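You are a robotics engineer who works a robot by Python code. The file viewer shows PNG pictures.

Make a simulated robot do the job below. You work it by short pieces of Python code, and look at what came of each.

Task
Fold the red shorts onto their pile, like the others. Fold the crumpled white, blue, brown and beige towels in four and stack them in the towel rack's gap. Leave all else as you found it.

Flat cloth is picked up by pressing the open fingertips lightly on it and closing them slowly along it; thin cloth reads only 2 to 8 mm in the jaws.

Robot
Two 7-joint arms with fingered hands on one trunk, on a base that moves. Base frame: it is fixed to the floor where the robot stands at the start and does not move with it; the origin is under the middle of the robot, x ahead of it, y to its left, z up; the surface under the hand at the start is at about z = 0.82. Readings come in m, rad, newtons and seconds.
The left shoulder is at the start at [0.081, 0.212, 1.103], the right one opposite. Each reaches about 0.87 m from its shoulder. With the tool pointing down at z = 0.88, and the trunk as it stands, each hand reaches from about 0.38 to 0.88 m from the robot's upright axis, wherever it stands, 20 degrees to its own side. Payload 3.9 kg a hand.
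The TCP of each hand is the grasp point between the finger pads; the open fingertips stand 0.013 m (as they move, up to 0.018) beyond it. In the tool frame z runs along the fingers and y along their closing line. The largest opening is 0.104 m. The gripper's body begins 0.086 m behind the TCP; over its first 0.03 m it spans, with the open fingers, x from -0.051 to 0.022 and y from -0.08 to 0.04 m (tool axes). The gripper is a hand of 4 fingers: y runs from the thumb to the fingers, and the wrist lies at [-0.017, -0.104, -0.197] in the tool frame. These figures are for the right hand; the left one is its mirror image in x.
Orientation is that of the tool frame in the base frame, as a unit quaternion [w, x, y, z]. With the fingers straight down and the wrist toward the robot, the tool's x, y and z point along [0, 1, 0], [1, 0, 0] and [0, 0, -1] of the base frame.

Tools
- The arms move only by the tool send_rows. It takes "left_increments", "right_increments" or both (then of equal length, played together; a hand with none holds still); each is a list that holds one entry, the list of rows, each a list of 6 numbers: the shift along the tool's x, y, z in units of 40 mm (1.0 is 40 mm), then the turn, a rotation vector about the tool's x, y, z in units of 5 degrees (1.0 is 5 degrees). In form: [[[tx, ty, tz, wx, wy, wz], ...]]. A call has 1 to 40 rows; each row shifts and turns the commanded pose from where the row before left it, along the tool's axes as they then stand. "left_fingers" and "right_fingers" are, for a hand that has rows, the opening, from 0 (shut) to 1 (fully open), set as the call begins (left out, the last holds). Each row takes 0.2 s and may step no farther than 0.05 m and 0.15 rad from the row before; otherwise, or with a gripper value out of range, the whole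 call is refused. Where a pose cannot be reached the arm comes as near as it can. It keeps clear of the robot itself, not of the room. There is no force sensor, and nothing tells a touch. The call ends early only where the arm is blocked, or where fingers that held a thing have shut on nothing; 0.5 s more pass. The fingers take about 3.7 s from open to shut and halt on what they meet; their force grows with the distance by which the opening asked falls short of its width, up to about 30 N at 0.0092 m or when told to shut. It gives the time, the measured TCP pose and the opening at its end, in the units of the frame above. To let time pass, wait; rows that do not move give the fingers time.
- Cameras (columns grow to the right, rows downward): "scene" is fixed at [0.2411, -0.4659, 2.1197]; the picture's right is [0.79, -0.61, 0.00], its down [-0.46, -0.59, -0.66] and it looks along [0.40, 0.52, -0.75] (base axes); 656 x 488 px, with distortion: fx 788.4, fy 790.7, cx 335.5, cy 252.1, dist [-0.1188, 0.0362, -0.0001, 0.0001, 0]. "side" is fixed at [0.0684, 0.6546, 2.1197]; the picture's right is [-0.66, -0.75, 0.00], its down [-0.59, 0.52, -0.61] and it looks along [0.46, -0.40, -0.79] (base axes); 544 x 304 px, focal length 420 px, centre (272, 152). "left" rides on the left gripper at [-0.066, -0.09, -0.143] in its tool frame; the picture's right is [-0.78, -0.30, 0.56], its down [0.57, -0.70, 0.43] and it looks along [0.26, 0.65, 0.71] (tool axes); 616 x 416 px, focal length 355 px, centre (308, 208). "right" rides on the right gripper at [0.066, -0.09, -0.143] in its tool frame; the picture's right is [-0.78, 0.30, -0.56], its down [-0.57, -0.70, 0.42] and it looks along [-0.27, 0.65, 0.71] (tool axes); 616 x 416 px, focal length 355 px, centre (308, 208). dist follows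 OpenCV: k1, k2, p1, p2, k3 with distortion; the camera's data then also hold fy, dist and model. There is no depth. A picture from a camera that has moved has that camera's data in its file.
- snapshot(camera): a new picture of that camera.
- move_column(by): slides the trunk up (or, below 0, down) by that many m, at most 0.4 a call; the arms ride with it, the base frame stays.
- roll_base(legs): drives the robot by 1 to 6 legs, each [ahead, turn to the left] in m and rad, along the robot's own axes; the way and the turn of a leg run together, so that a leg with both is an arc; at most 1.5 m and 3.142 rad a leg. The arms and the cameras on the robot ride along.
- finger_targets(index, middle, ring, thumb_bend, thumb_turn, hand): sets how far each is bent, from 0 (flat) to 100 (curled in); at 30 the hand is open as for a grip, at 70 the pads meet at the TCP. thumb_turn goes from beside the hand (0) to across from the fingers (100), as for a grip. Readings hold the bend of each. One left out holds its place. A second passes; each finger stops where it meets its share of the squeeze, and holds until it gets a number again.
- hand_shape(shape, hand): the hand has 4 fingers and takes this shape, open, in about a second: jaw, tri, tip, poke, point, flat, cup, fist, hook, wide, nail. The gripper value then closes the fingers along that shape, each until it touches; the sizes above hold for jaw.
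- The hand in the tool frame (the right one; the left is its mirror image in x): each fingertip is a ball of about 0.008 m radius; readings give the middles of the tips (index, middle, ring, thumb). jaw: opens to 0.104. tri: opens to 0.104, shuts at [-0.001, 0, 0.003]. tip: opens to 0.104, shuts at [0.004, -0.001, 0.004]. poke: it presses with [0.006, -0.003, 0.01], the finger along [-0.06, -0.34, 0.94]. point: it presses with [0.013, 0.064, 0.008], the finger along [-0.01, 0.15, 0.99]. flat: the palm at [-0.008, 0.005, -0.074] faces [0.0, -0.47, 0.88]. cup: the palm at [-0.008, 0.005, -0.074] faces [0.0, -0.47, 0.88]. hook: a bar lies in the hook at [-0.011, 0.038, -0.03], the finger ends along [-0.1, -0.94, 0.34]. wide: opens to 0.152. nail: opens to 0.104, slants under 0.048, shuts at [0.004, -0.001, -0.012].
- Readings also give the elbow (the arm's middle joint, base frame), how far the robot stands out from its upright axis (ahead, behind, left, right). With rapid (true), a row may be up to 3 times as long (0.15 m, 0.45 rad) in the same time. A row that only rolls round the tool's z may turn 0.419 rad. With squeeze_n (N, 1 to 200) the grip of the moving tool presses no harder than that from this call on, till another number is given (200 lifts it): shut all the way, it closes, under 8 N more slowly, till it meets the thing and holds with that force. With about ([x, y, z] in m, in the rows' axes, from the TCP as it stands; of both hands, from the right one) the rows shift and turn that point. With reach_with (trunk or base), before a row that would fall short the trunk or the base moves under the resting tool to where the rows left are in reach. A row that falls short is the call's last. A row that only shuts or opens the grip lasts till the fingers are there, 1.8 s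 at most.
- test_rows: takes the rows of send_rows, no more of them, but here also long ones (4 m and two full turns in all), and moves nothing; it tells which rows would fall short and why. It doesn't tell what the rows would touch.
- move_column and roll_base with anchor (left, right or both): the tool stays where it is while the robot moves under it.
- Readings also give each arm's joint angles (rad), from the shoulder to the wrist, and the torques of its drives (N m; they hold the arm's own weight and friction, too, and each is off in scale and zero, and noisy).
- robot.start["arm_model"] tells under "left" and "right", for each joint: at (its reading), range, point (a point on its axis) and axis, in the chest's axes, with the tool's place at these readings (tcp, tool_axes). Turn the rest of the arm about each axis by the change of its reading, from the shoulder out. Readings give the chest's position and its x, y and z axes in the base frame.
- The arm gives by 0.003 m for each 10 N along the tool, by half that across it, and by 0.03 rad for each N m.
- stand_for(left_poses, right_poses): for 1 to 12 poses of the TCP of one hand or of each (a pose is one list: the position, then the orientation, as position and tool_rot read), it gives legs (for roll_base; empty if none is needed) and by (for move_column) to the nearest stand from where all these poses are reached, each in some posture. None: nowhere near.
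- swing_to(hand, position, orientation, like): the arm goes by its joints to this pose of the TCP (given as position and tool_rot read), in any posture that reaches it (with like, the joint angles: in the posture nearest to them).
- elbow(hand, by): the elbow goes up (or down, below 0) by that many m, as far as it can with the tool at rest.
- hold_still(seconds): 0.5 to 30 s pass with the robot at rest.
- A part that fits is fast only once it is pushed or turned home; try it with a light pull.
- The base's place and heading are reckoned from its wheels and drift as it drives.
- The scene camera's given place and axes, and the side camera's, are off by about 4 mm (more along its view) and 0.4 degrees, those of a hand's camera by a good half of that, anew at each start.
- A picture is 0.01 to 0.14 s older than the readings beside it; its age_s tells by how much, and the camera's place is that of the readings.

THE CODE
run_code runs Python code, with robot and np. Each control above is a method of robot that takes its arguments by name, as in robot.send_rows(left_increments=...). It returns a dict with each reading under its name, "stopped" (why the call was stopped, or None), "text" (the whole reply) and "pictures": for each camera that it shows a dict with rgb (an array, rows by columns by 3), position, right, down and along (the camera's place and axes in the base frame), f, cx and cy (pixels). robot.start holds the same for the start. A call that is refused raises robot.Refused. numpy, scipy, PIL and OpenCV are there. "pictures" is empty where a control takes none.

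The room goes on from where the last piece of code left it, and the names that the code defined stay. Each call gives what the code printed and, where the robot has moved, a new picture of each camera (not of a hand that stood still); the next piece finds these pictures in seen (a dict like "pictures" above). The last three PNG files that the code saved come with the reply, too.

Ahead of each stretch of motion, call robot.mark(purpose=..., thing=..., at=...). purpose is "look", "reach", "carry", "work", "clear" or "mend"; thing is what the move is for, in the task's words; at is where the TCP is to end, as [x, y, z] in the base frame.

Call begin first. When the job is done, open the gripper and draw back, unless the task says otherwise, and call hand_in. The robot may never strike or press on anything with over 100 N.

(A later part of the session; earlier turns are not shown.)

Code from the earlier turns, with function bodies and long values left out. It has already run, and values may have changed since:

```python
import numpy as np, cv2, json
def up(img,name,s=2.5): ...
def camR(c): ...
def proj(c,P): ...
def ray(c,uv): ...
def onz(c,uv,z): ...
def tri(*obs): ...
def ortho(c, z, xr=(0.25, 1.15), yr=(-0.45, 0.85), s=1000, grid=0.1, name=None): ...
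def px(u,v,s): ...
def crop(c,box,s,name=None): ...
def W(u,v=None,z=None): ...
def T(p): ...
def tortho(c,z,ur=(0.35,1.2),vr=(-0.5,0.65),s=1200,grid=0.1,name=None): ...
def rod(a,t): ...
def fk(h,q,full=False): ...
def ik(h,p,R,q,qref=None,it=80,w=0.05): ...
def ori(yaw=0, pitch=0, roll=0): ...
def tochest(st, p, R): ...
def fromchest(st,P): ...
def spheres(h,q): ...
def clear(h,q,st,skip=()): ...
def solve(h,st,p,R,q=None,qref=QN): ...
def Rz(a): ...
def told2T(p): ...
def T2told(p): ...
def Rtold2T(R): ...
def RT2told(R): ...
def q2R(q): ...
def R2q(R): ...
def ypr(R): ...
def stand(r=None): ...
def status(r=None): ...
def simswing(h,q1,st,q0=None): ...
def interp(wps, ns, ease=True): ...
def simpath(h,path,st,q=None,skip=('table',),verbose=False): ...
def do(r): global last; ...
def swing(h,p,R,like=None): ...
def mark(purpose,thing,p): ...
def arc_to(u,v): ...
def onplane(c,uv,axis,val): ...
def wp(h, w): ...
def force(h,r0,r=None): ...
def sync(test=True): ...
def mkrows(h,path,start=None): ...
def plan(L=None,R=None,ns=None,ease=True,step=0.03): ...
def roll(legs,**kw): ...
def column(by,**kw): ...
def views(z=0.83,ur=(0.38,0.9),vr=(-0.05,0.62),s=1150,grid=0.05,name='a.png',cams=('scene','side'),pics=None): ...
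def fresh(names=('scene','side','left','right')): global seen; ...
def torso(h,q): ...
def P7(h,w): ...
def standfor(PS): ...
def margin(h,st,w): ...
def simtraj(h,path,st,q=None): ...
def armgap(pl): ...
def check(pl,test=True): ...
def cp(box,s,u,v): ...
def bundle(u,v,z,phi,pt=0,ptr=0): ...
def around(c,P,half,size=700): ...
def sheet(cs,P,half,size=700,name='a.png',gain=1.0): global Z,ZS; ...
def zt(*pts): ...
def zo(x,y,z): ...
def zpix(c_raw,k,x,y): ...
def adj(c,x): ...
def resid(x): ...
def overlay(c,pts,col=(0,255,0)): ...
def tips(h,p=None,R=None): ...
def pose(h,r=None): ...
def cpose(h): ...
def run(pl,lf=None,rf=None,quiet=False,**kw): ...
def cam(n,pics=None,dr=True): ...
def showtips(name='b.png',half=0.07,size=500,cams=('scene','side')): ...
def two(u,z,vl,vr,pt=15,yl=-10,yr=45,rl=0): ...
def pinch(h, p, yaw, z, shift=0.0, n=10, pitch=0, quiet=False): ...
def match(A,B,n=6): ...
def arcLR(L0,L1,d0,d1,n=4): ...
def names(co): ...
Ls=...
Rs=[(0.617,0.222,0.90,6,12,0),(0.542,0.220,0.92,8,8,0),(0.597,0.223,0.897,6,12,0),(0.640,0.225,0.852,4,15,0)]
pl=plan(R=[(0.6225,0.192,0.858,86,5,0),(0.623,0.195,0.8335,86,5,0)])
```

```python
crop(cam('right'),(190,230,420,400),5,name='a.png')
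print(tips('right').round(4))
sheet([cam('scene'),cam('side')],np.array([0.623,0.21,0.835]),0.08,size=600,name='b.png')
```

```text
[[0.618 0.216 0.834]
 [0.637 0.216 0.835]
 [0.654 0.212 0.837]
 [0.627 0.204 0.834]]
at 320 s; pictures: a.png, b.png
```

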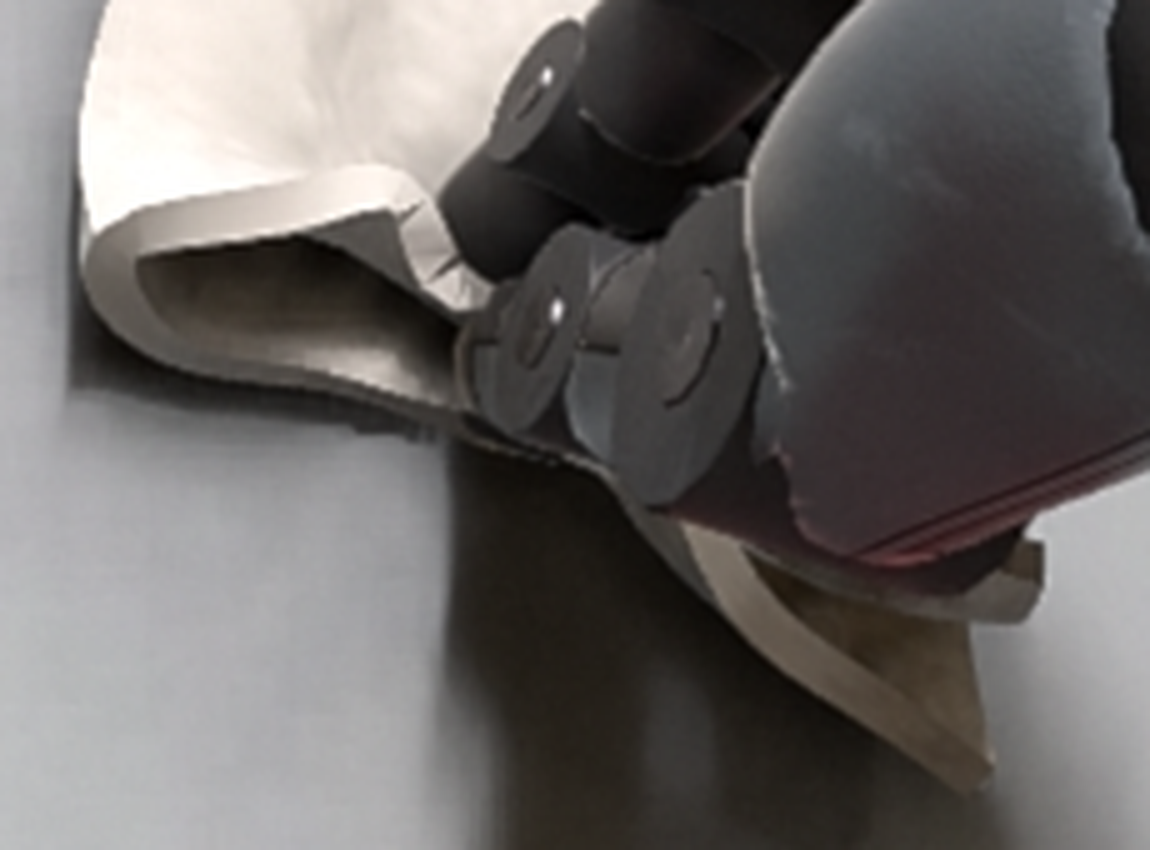

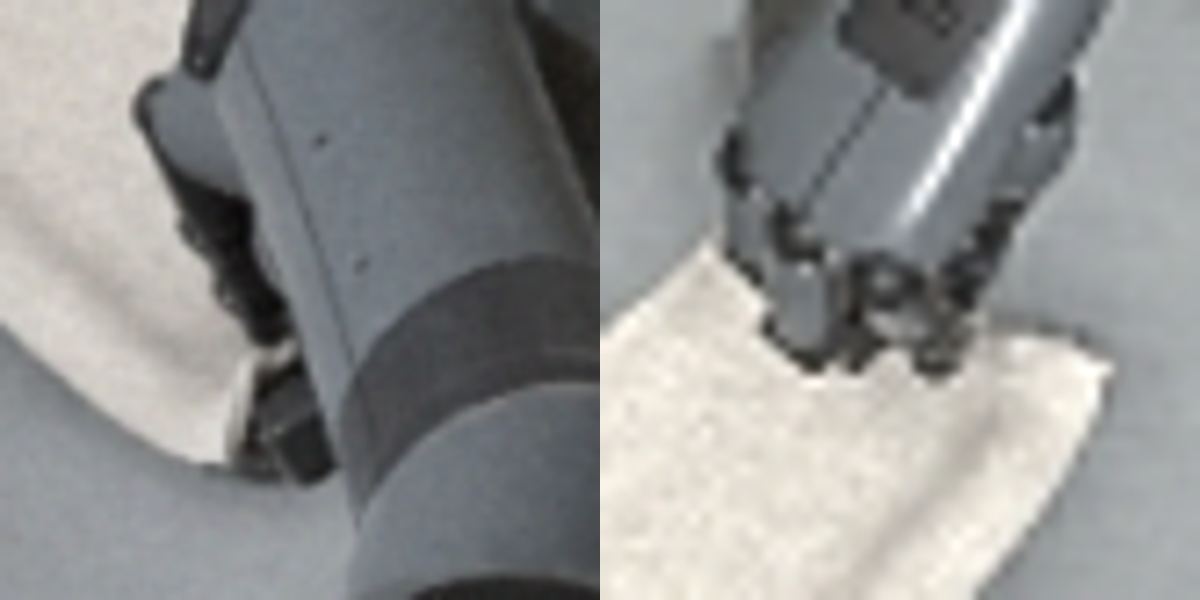

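```python
def epinch(E,yaw,zc,bite=0.033,w=0.0355,p0=9,p1=20):
    # E: point on the edge, yaw: inward direction; fingers stay at E+bite, thumb sweeps on the table
    dv=np.array([np.cos(np.radians(yaw)),np.sin(np.radians(yaw))])
    F=np.array(E)+bite*dv
    def at(d,p):
        t=np.radians(p); c=F-(d/2*np.cos(t)+0.004*np.sin(t))*dv
        return (float(c[0]),float(c[1]),zc,yaw,p,0)
    d0=w+0.015
    n=int(round(w/0.0056))
    return at(d0,p0),[at(d0-0.003,p0),at((d0+0.016)/2,p0+0.35*(p1-p0)),at(0.016,p1),at(0.016,p1)],[1,(n+1)//2,n//2,2]
mark('mend','white towel',(0.623,0.195,0.833))
run(plan(R=[(0.624,0.207,0.842,86,5,0),(0.623,0.192,0.849,86,7,0)],ns=[3,4],ease=False),rf=0.36)
fresh(['right','left'])
views(0.828,(0.54,0.72),(0.14,0.30),3000,0.02,cams=['side','left','right'])
```

```text
t 322.1 stopped None
  right [0.624 0.192 0.849] err [1.3 0.3 0.2] ypr [86.1  7.  -0. ] w 0.0374 bend [55, 55, 56, 56] q [ 1.   0.7 -1.4  1.4  2.  -0.6 -1. ] clr 0.166 low
at 322 s; pictures: scene, right, side, a.png
```

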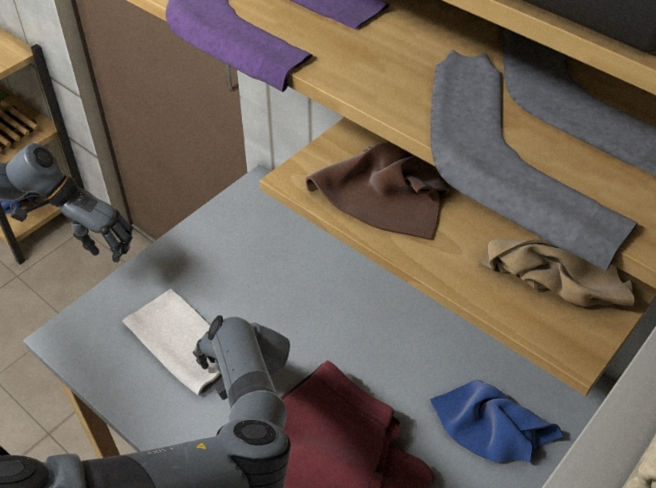

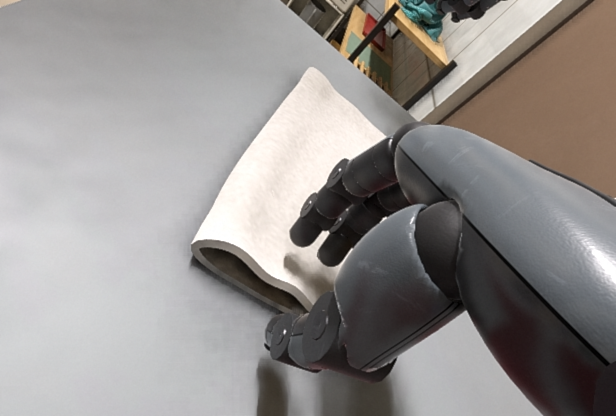

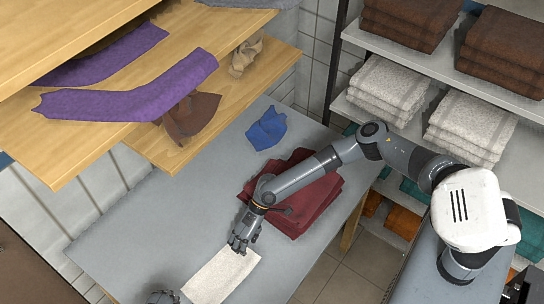

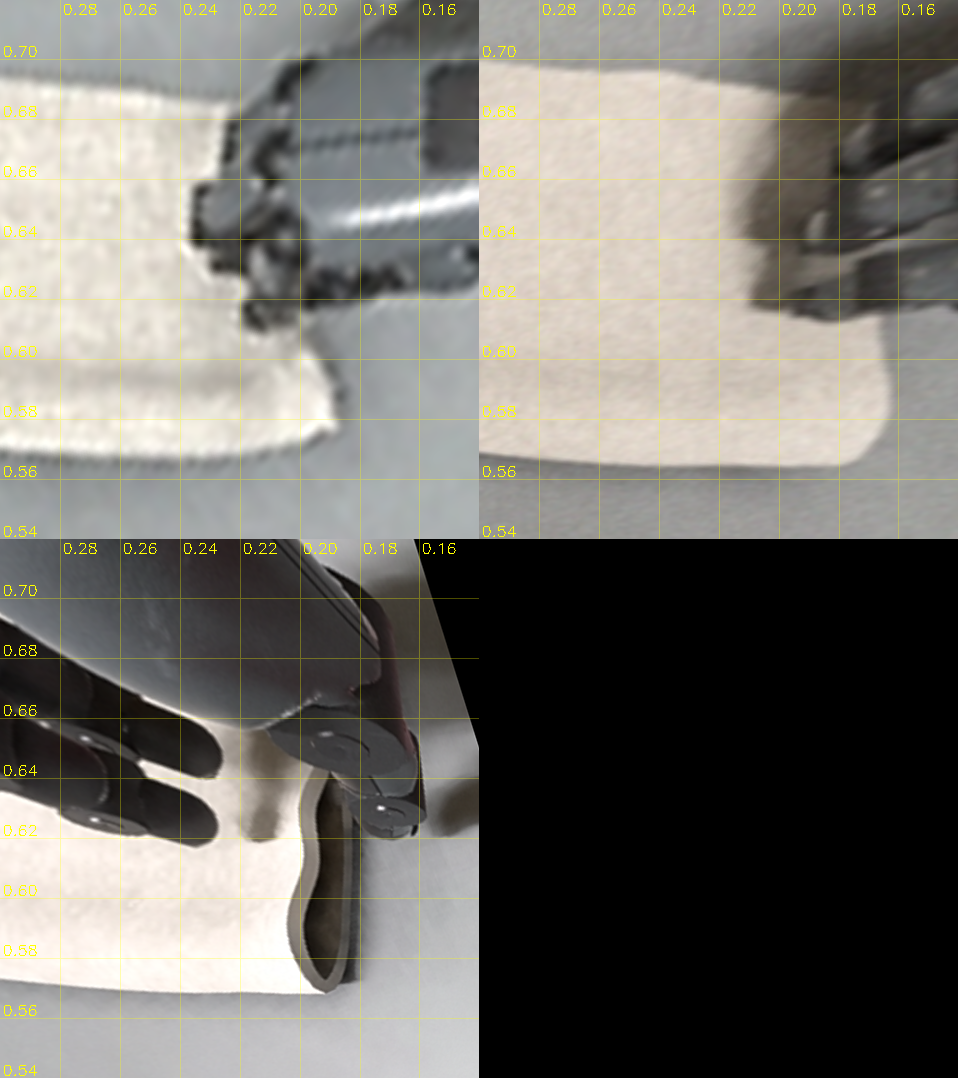

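```python
w0,ws,ns=epinch((0.625,0.185),86,0.8325,bite=0.034,w=0.0374)
print(w0,ws,ns)
run(plan(R=[w0],ns=[3]))
pl=plan(R=ws,ns=ns,ease=False); check(pl)
run(pl,rf=0)
fresh(['right'])
crop(cam('right'),(190,210,420,400),4,name='a.png')
print(tips('right').round(4))
```

```text
(0.625522952258777, 0.1924785657209625, 0.8325, 86, 9, 0) [(0.6256262987424741, 0.19395648929312026, 0.8325, 86, 9, 0), (0.6261467030171964, 0.2013986171444908, 0.8325, 86, 12.85, 0), (0.6267518904816736, 0.21005320109672473, 0.8325, 86, 20, 0), (0.6267518904816736, 0.21005320109672473, 0.8325, 86, 20, 0)] [1, 4, 3, 2]
t 323.2 stopped None
  right [0.626 0.193 0.838] err [1.  0.1 5.1] ypr [86.1  8.8 -0.2] w 0.0382 bend [55, 55, 56, 55] q [ 1.   0.7 -1.4  1.3  2.1 -0.6 -1.1] clr 0.172 low
right 10 rows; max step 0.004 0.055 [ 0.83  0.61 -1.17  1.18  2.2  -0.68 -1.44] err 0.0001 clr 0.172 ('low', 13, 7)
arm gap 0.247 5 [20, 20]
every row is in reach

t 325.5 stopped None
  right [0.629 0.21  0.837] err [ 2.  -0.1  4.5] ypr [86.1 20.1 -0.2] w 0.0 bend [70, 71, 72, 69] q [ 0.8  0.6 -1.2  1.2  2.2 -0.7 -1.4] clr 0.17 low
[[0.622 0.214 0.834]
 [0.64  0.214 0.833]
 [0.658 0.209 0.837]
 [0.628 0.201 0.831]]
at 326 s; pictures: scene, right, side, a.png
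```

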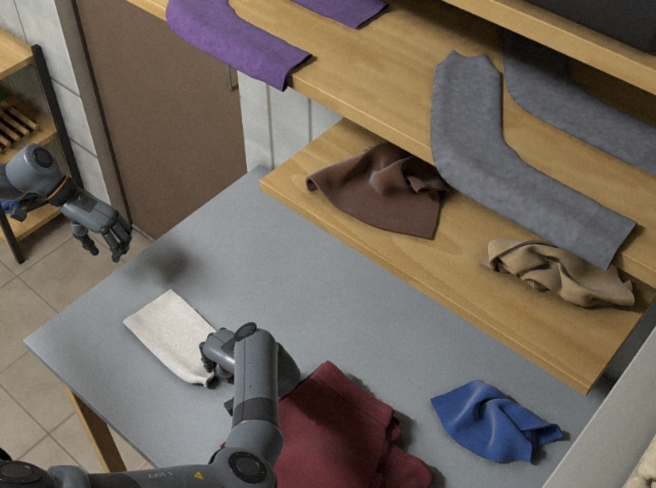

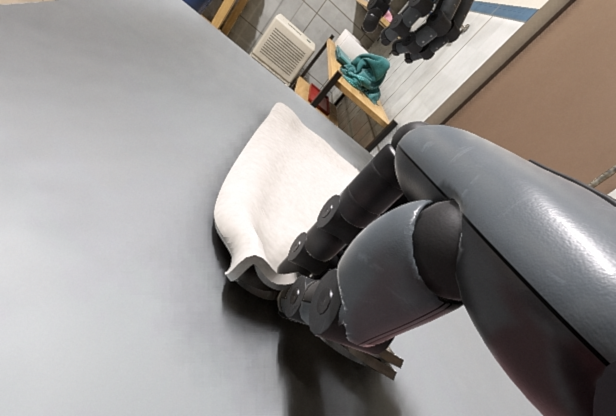

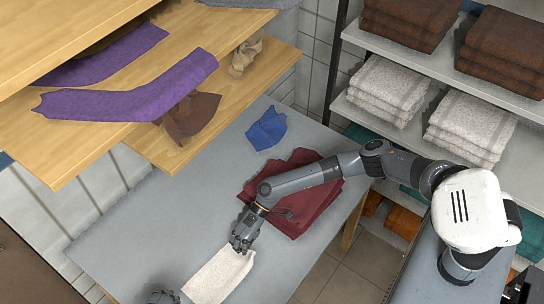

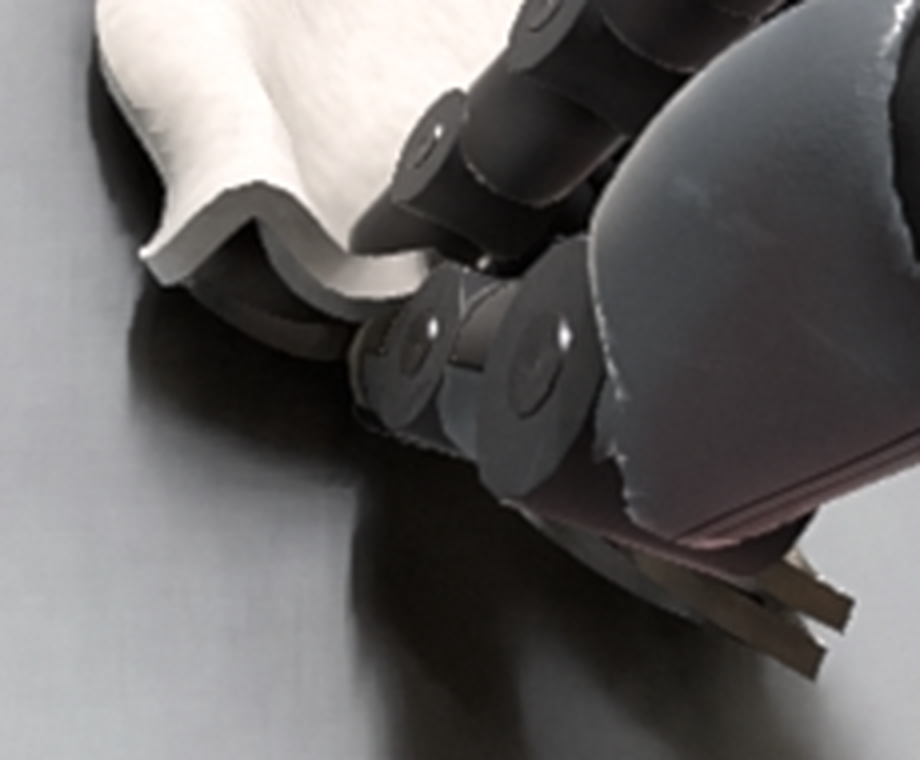

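```python
pl=plan(R=[(0.628,0.222,0.868,86,18,0),(0.630,0.255,0.90,86,15,0)],L=[(0.625,0.525,0.955,-62,5,0),(0.615,0.555,0.965,-60,5,0)],step=0.02)
if check(pl):
    mark('work','white towel',(0.638,0.389,0.857))
    run(pl)
    fresh(['right','scene','side','left'])
    cs=[cam(n) for n in ['scene','side','left','right']]
    sheet(cs,np.array([0.63,0.28,0.86]),0.12,size=600)
```

```text
left 5 rows; max step 0.013 0.027 [ 1.11  1.37 -1.77  1.33 -0.26  0.73  1.37] err 0.0001 clr 0.288 ('sock', 15, 0)
right 5 rows; max step 0.020 0.020 [ 1.06  0.68 -1.37  1.41  2.07 -0.53 -1.03] err 0.0 clr 0.148 ('low', 15, 4)
arm gap 0.22 4 [20, 20]
every row is in reach

t 326.9 stopped None
  left [0.616 0.555 0.964] err [ 0.5 -0.2 -0.8] ypr [-60.1   5.2  -0. ] w 0.0343 bend [57, 57, 56, 57] q [ 1.1  1.3 -1.8  1.3 -0.3  0.8  1.4] clr 0.286 sock
  right [0.63  0.255 0.901] err [0.4 0.3 0.7] ypr [86.  15.1  0.1] w 0.0 bend [70, 71, 72, 69] q [ 1.1  0.7 -1.4  1.4  2.1 -0.5 -1. ] clr 0.147 low
at 327 s; pictures: scene, right, left, side, a.png
```

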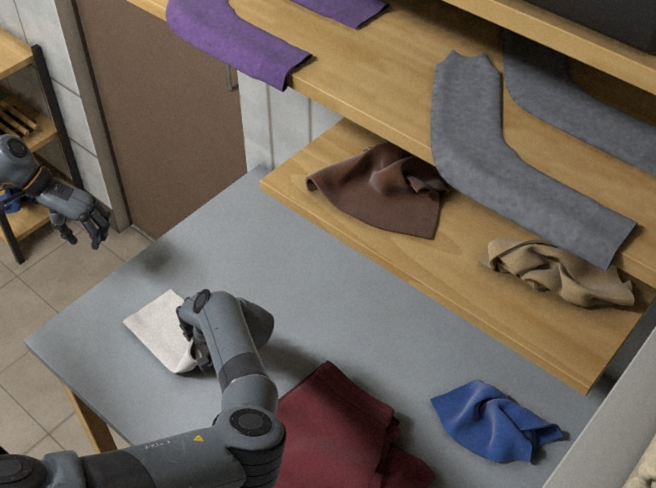

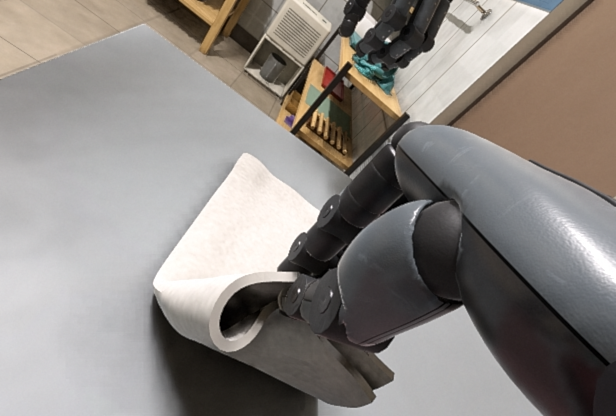

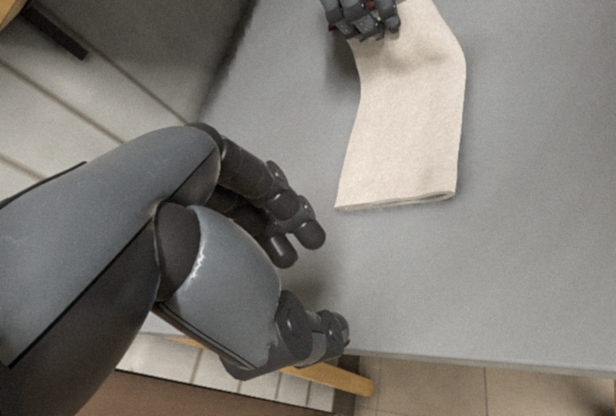

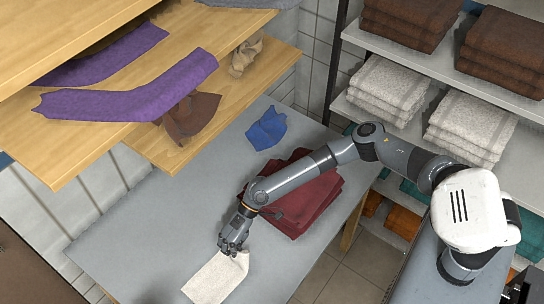

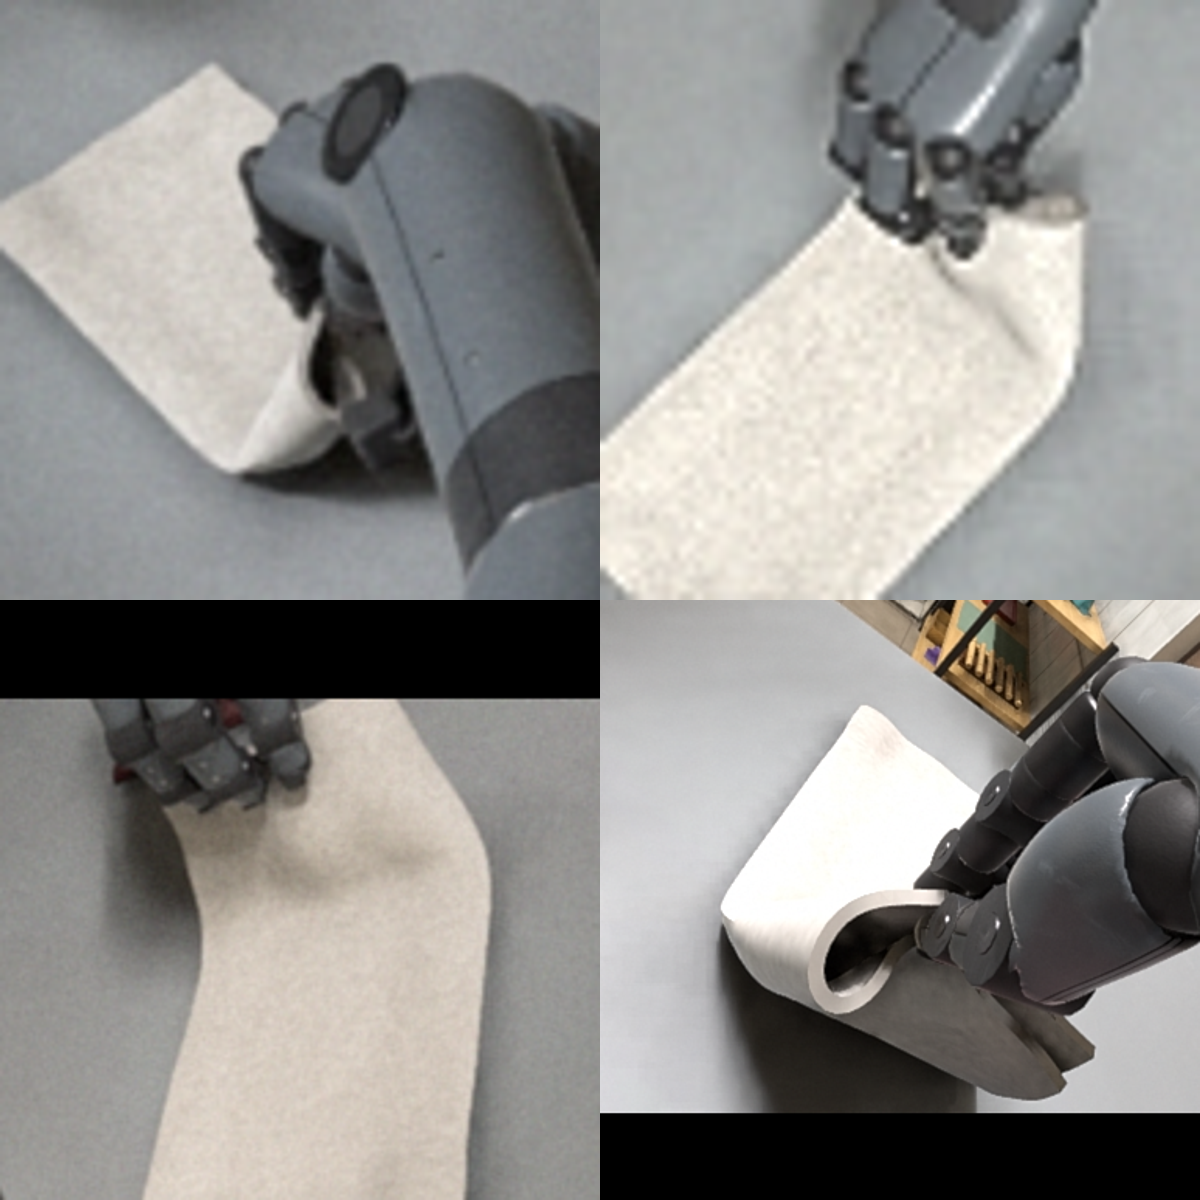

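```python
pl=plan(R=[(0.633,0.30,0.914,86,8,0),(0.636,0.35,0.898,86,0,0),(0.639,0.39,0.862,86,-5,0)],step=0.02)
if check(pl):
    run(pl)
    fresh(['right','scene','side','left'])
    cs=[cam(n) for n in ['scene','side','left','right']]
    sheet(cs,np.array([0.635,0.37,0.84]),0.1,size=600,name='b.png')
    views(0.83,(0.54,0.74),(0.26,0.48),2500,0.02,cams=['scene','side','left','right'])
```

```text
right 9 rows; max step 0.021 0.050 [ 1.29 -0.04 -1.56  0.63  1.91 -0.71 -0.75] err 0.0001 clr 0.122 ('low', 15, 5)
arm gap 0.101 8 [20, 18]
every row is in reach

t 329.4 stopped None
  right [0.64  0.39  0.862] err [ 1.3 -0.2  0.2] ypr [86.2 -4.7 -0. ] w 0.0 bend [70, 71, 72, 69] q [ 1.3 -0.  -1.6  0.6  1.9 -0.7 -0.8] clr 0.132 low
at 329 s; pictures: scene, right, side, b.png, a.png
```

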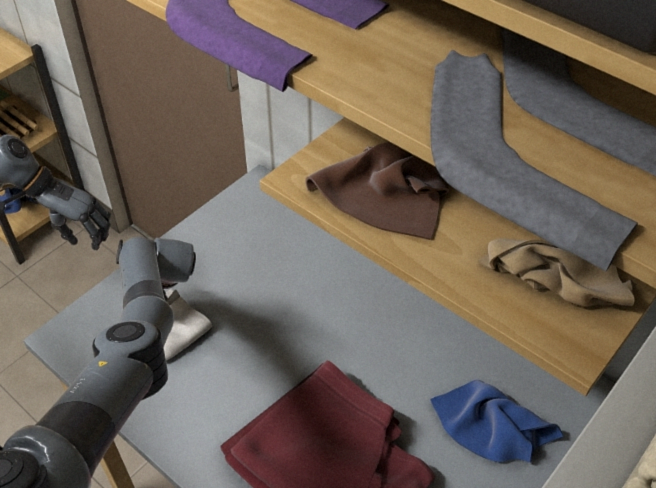

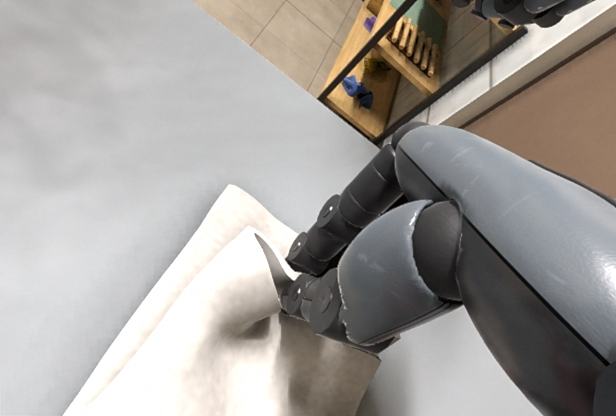

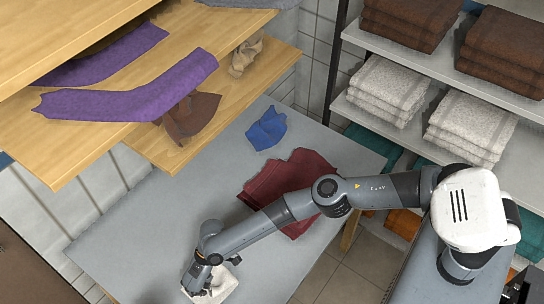

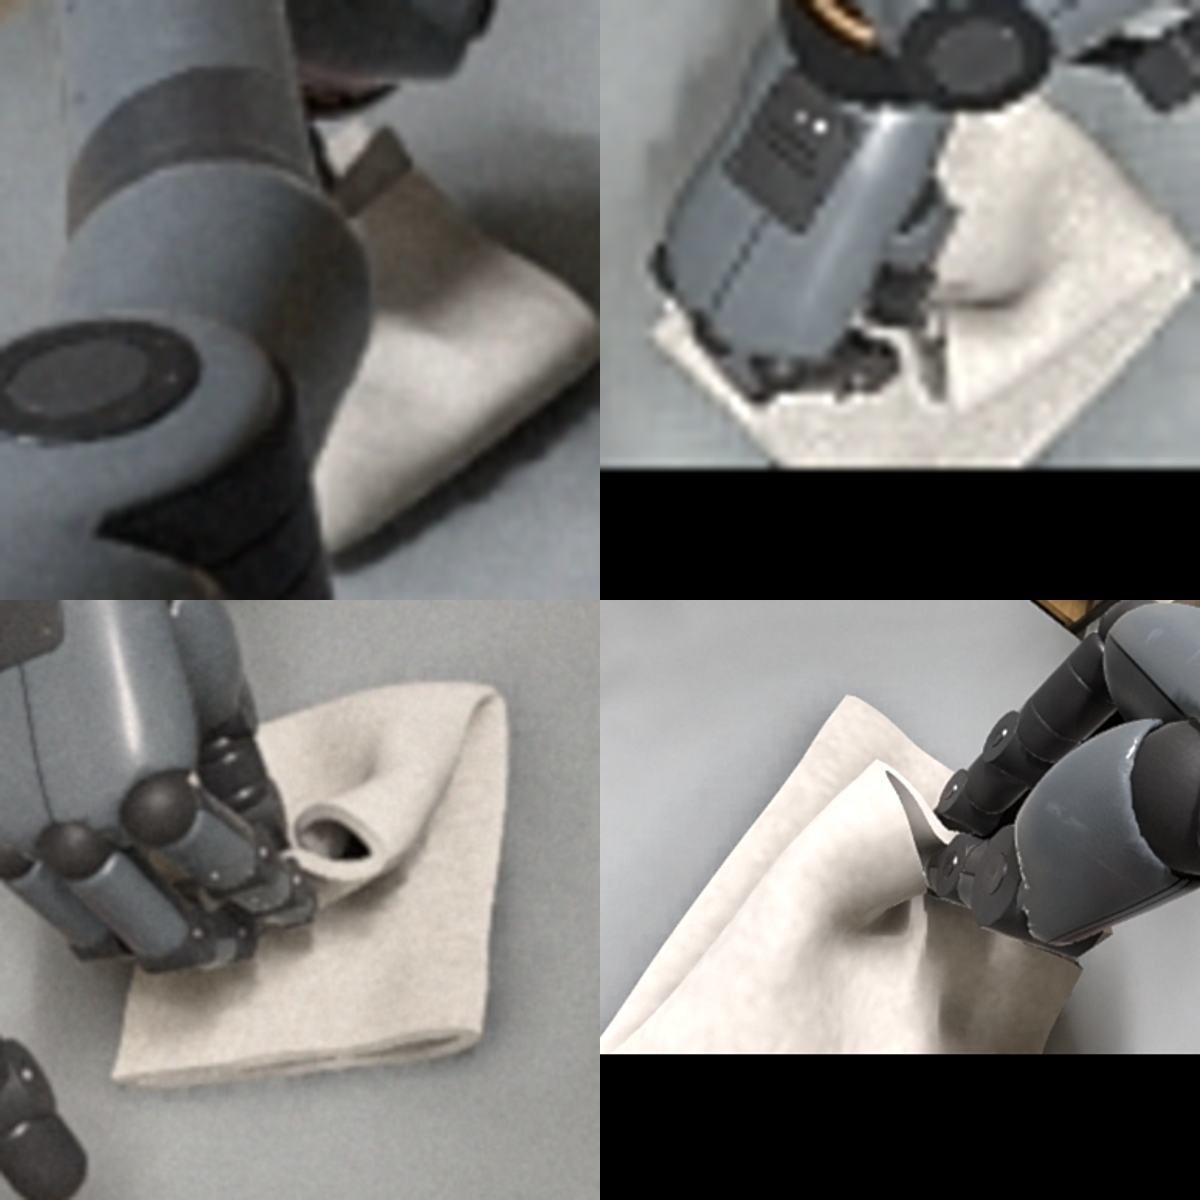

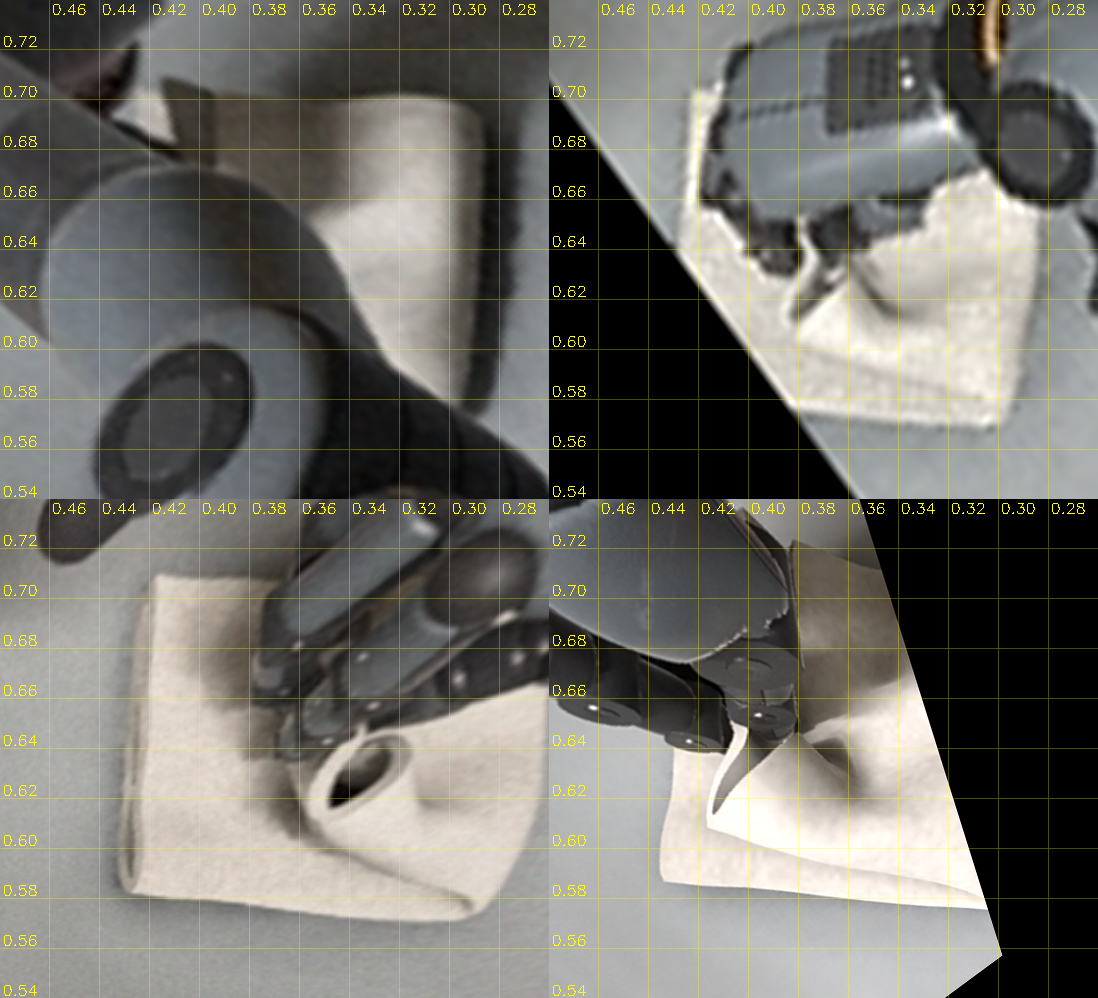

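```python
run(plan(R=[(0.636,0.414,0.858,87,-5,0)],ns=[3]))
fresh(['left','scene'])
views(0.83,(0.54,0.74),(0.26,0.48),2500,0.02,cams=['scene','left'],name='b.png')
mark('clear','white towel',(0.63,0.40,0.90))
run(plan(R=[(0.636,0.42,0.861,87,-5,0),(0.636,0.418,0.895,87,-3,0),(0.632,0.33,0.905,86,5,0),(0.63,0.285,0.895,86,9,0)],ns=[4,3,4,3]),rf=0.4)
fresh(['right','scene','side','left'])
views(0.83,(0.54,0.74),(0.26,0.48),2500,0.02,cams=['scene','side','left','right'])
```

```text
t 330.3 stopped None
  right [0.637 0.402 0.859] err [  1.4 -12.3   1.1] ypr [86.7 -5.  -0.1] w 0.0 bend [70, 71, 72, 69] q [ 1.2 -0.2 -1.2  0.3  1.6 -0.8 -0.9] clr 0.139 low
t 331.3 stopped None
  right [0.635 0.405 0.861] err [  5.4 120.1 -34.4] ypr [86.6 -5.1 -0.3] w 0.0406 bend [54, 54, 54, 58] q [ 1.2 -0.2 -1.2  0.5  1.6 -0.8 -0.8] clr 0.141 low
at 331 s; pictures: scene, right, side, b.png, a.png
```

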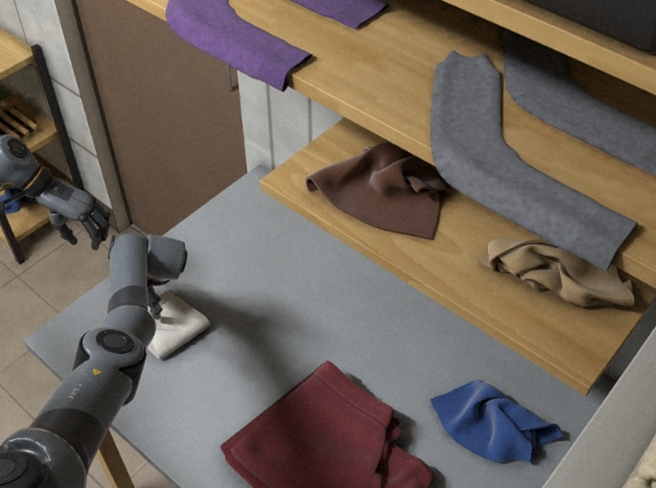

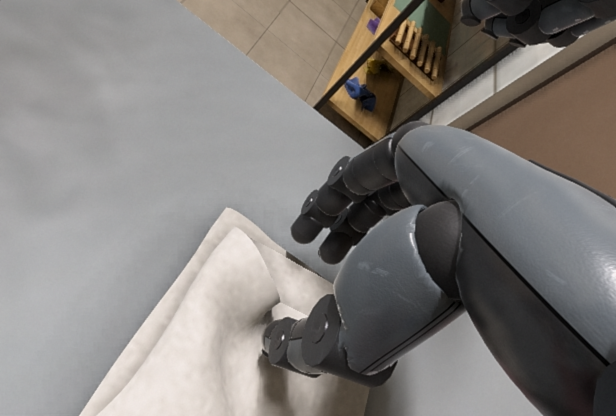

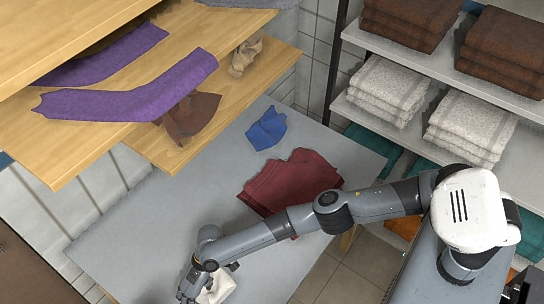

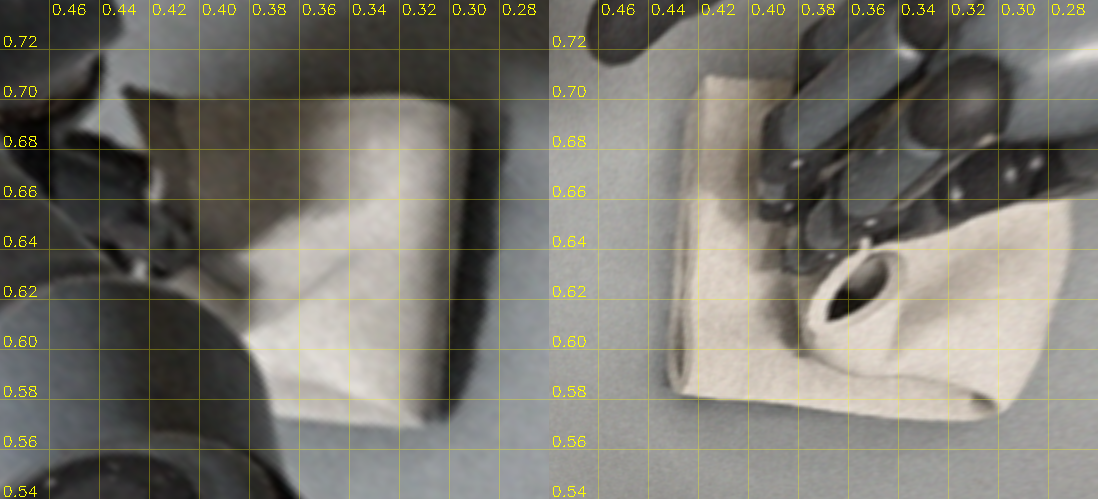

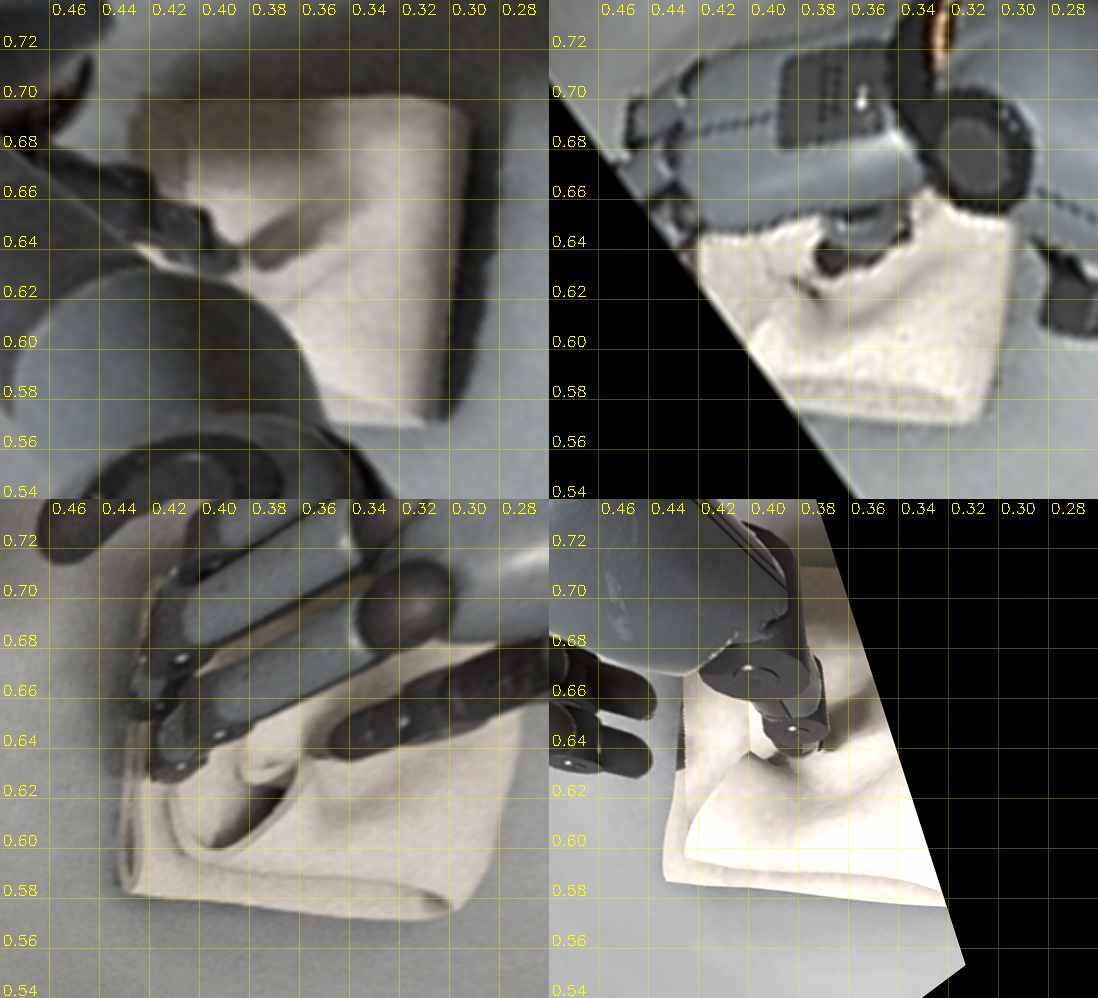

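```python
sync()
pl=plan(R=[(0.635,0.402,0.893,86,0,0),(0.632,0.33,0.905,86,5,0),(0.63,0.275,0.895,86,9,0)],ns=[3,4,3])
if check(pl):
    mark('reach','white towel',(0.63,0.275,0.895))
    run(pl)
    fresh(['right','scene','side','left'])
    cs=[cam(n) for n in ['scene','side','left','right']]
    sheet(cs,np.array([0.635,0.37,0.84]),0.1,size=600,name='b.png')
    views(0.835,(0.54,0.74),(0.26,0.48),2500,0.02,cams=['scene','side','left','right'])
```

```text
right 10 rows; max step 0.023 0.034 [ 0.9   0.55 -1.14  1.39  1.58 -0.72 -0.75] err 0.0001 clr 0.125 ('low', 15, 4)
arm gap 0.078 2 [20, 20]
every row is in reach

t 333.8 stopped None
  right [0.63  0.274 0.895] err [ 0.5 -1.3  0.5] ypr [85.8  9.2  0.4] w 0.0417 bend [54, 54, 54, 54] q [ 0.9  0.6 -1.2  1.4  1.6 -0.7 -0.7] clr 0.138 low
at 334 s; pictures: scene, right, side, b.png, a.png
```

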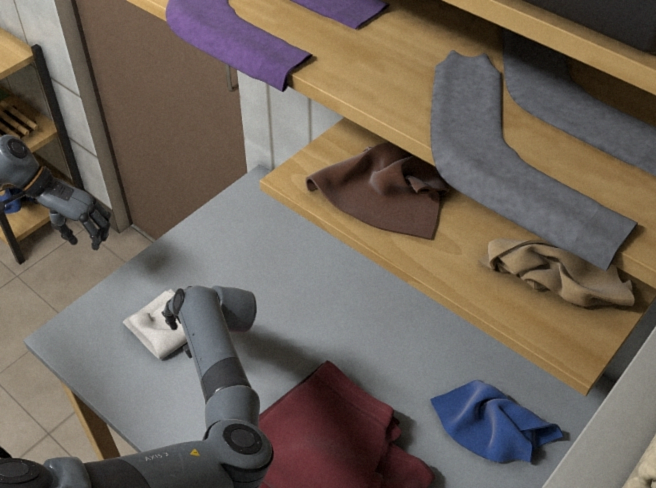

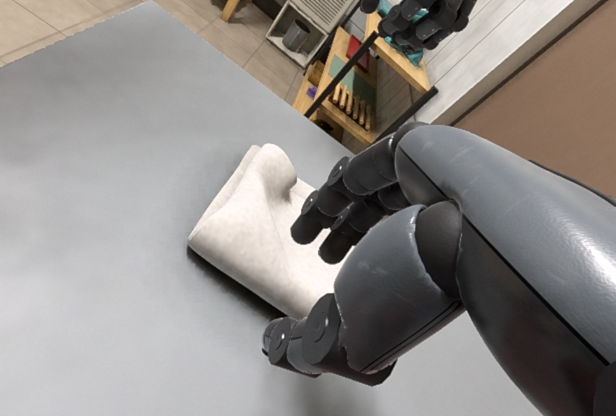

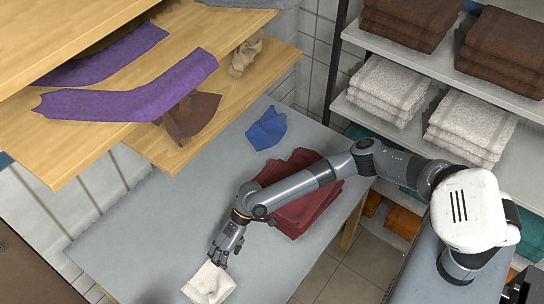

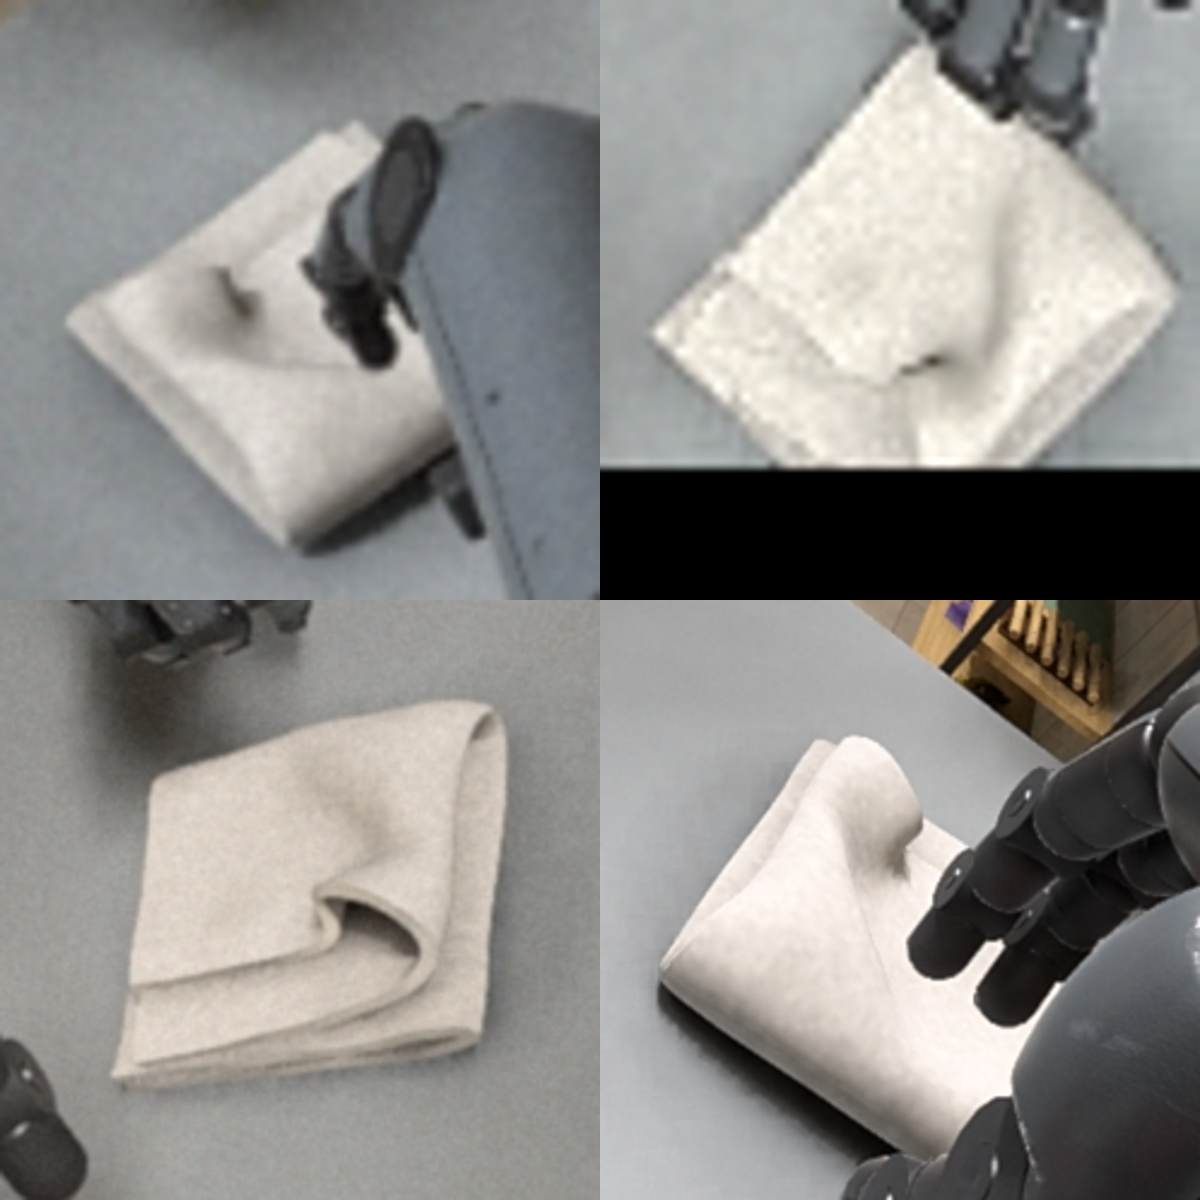

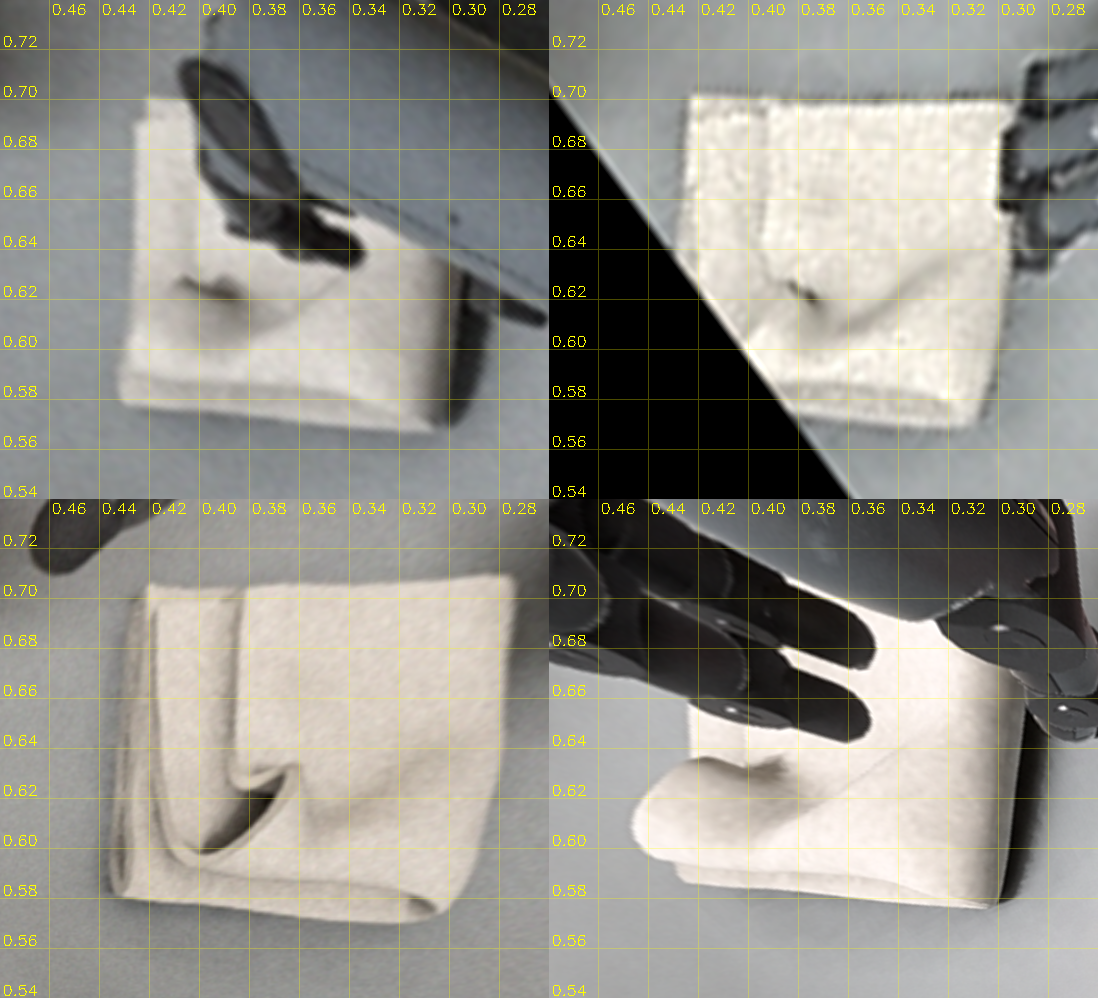

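```python
pl=plan(R=[(0.655,0.325,0.875,86,-10,0),(0.657,0.333,0.850,86,-12,0),(0.655,0.357,0.850,86,-12,0),(0.65,0.35,0.88,86,-5,0),(0.632,0.28,0.89,86,9,0)],ns=[4,2,3,2,4])
if check(pl):
    mark('work','white towel',(0.655,0.357,0.85))
    run(pl)
    fresh(['right','scene','side','left'])
    cs=[cam(n) for n in ['scene','side','left','right']]
    views(0.835,(0.54,0.74),(0.26,0.48),2500,0.02,cams=['scene','side','left','right'])
```

```text
right 15 rows; max step 0.023 0.103 [ 0.93  0.54 -1.19  1.36  1.62 -0.69 -0.76] err 0.0037 clr 0.104 ('low', 15, 3)
arm gap 0.125 10 [20, 20]
right hand would fall short: row 8 (row 8: the arm is stretched; short by 0.007 m and 0.0 rad; another posture of the arm reaches the last pose; with reach_with the robot looks for a place from which the rows are in reach)
at 334 s; pictures: scene, side
```

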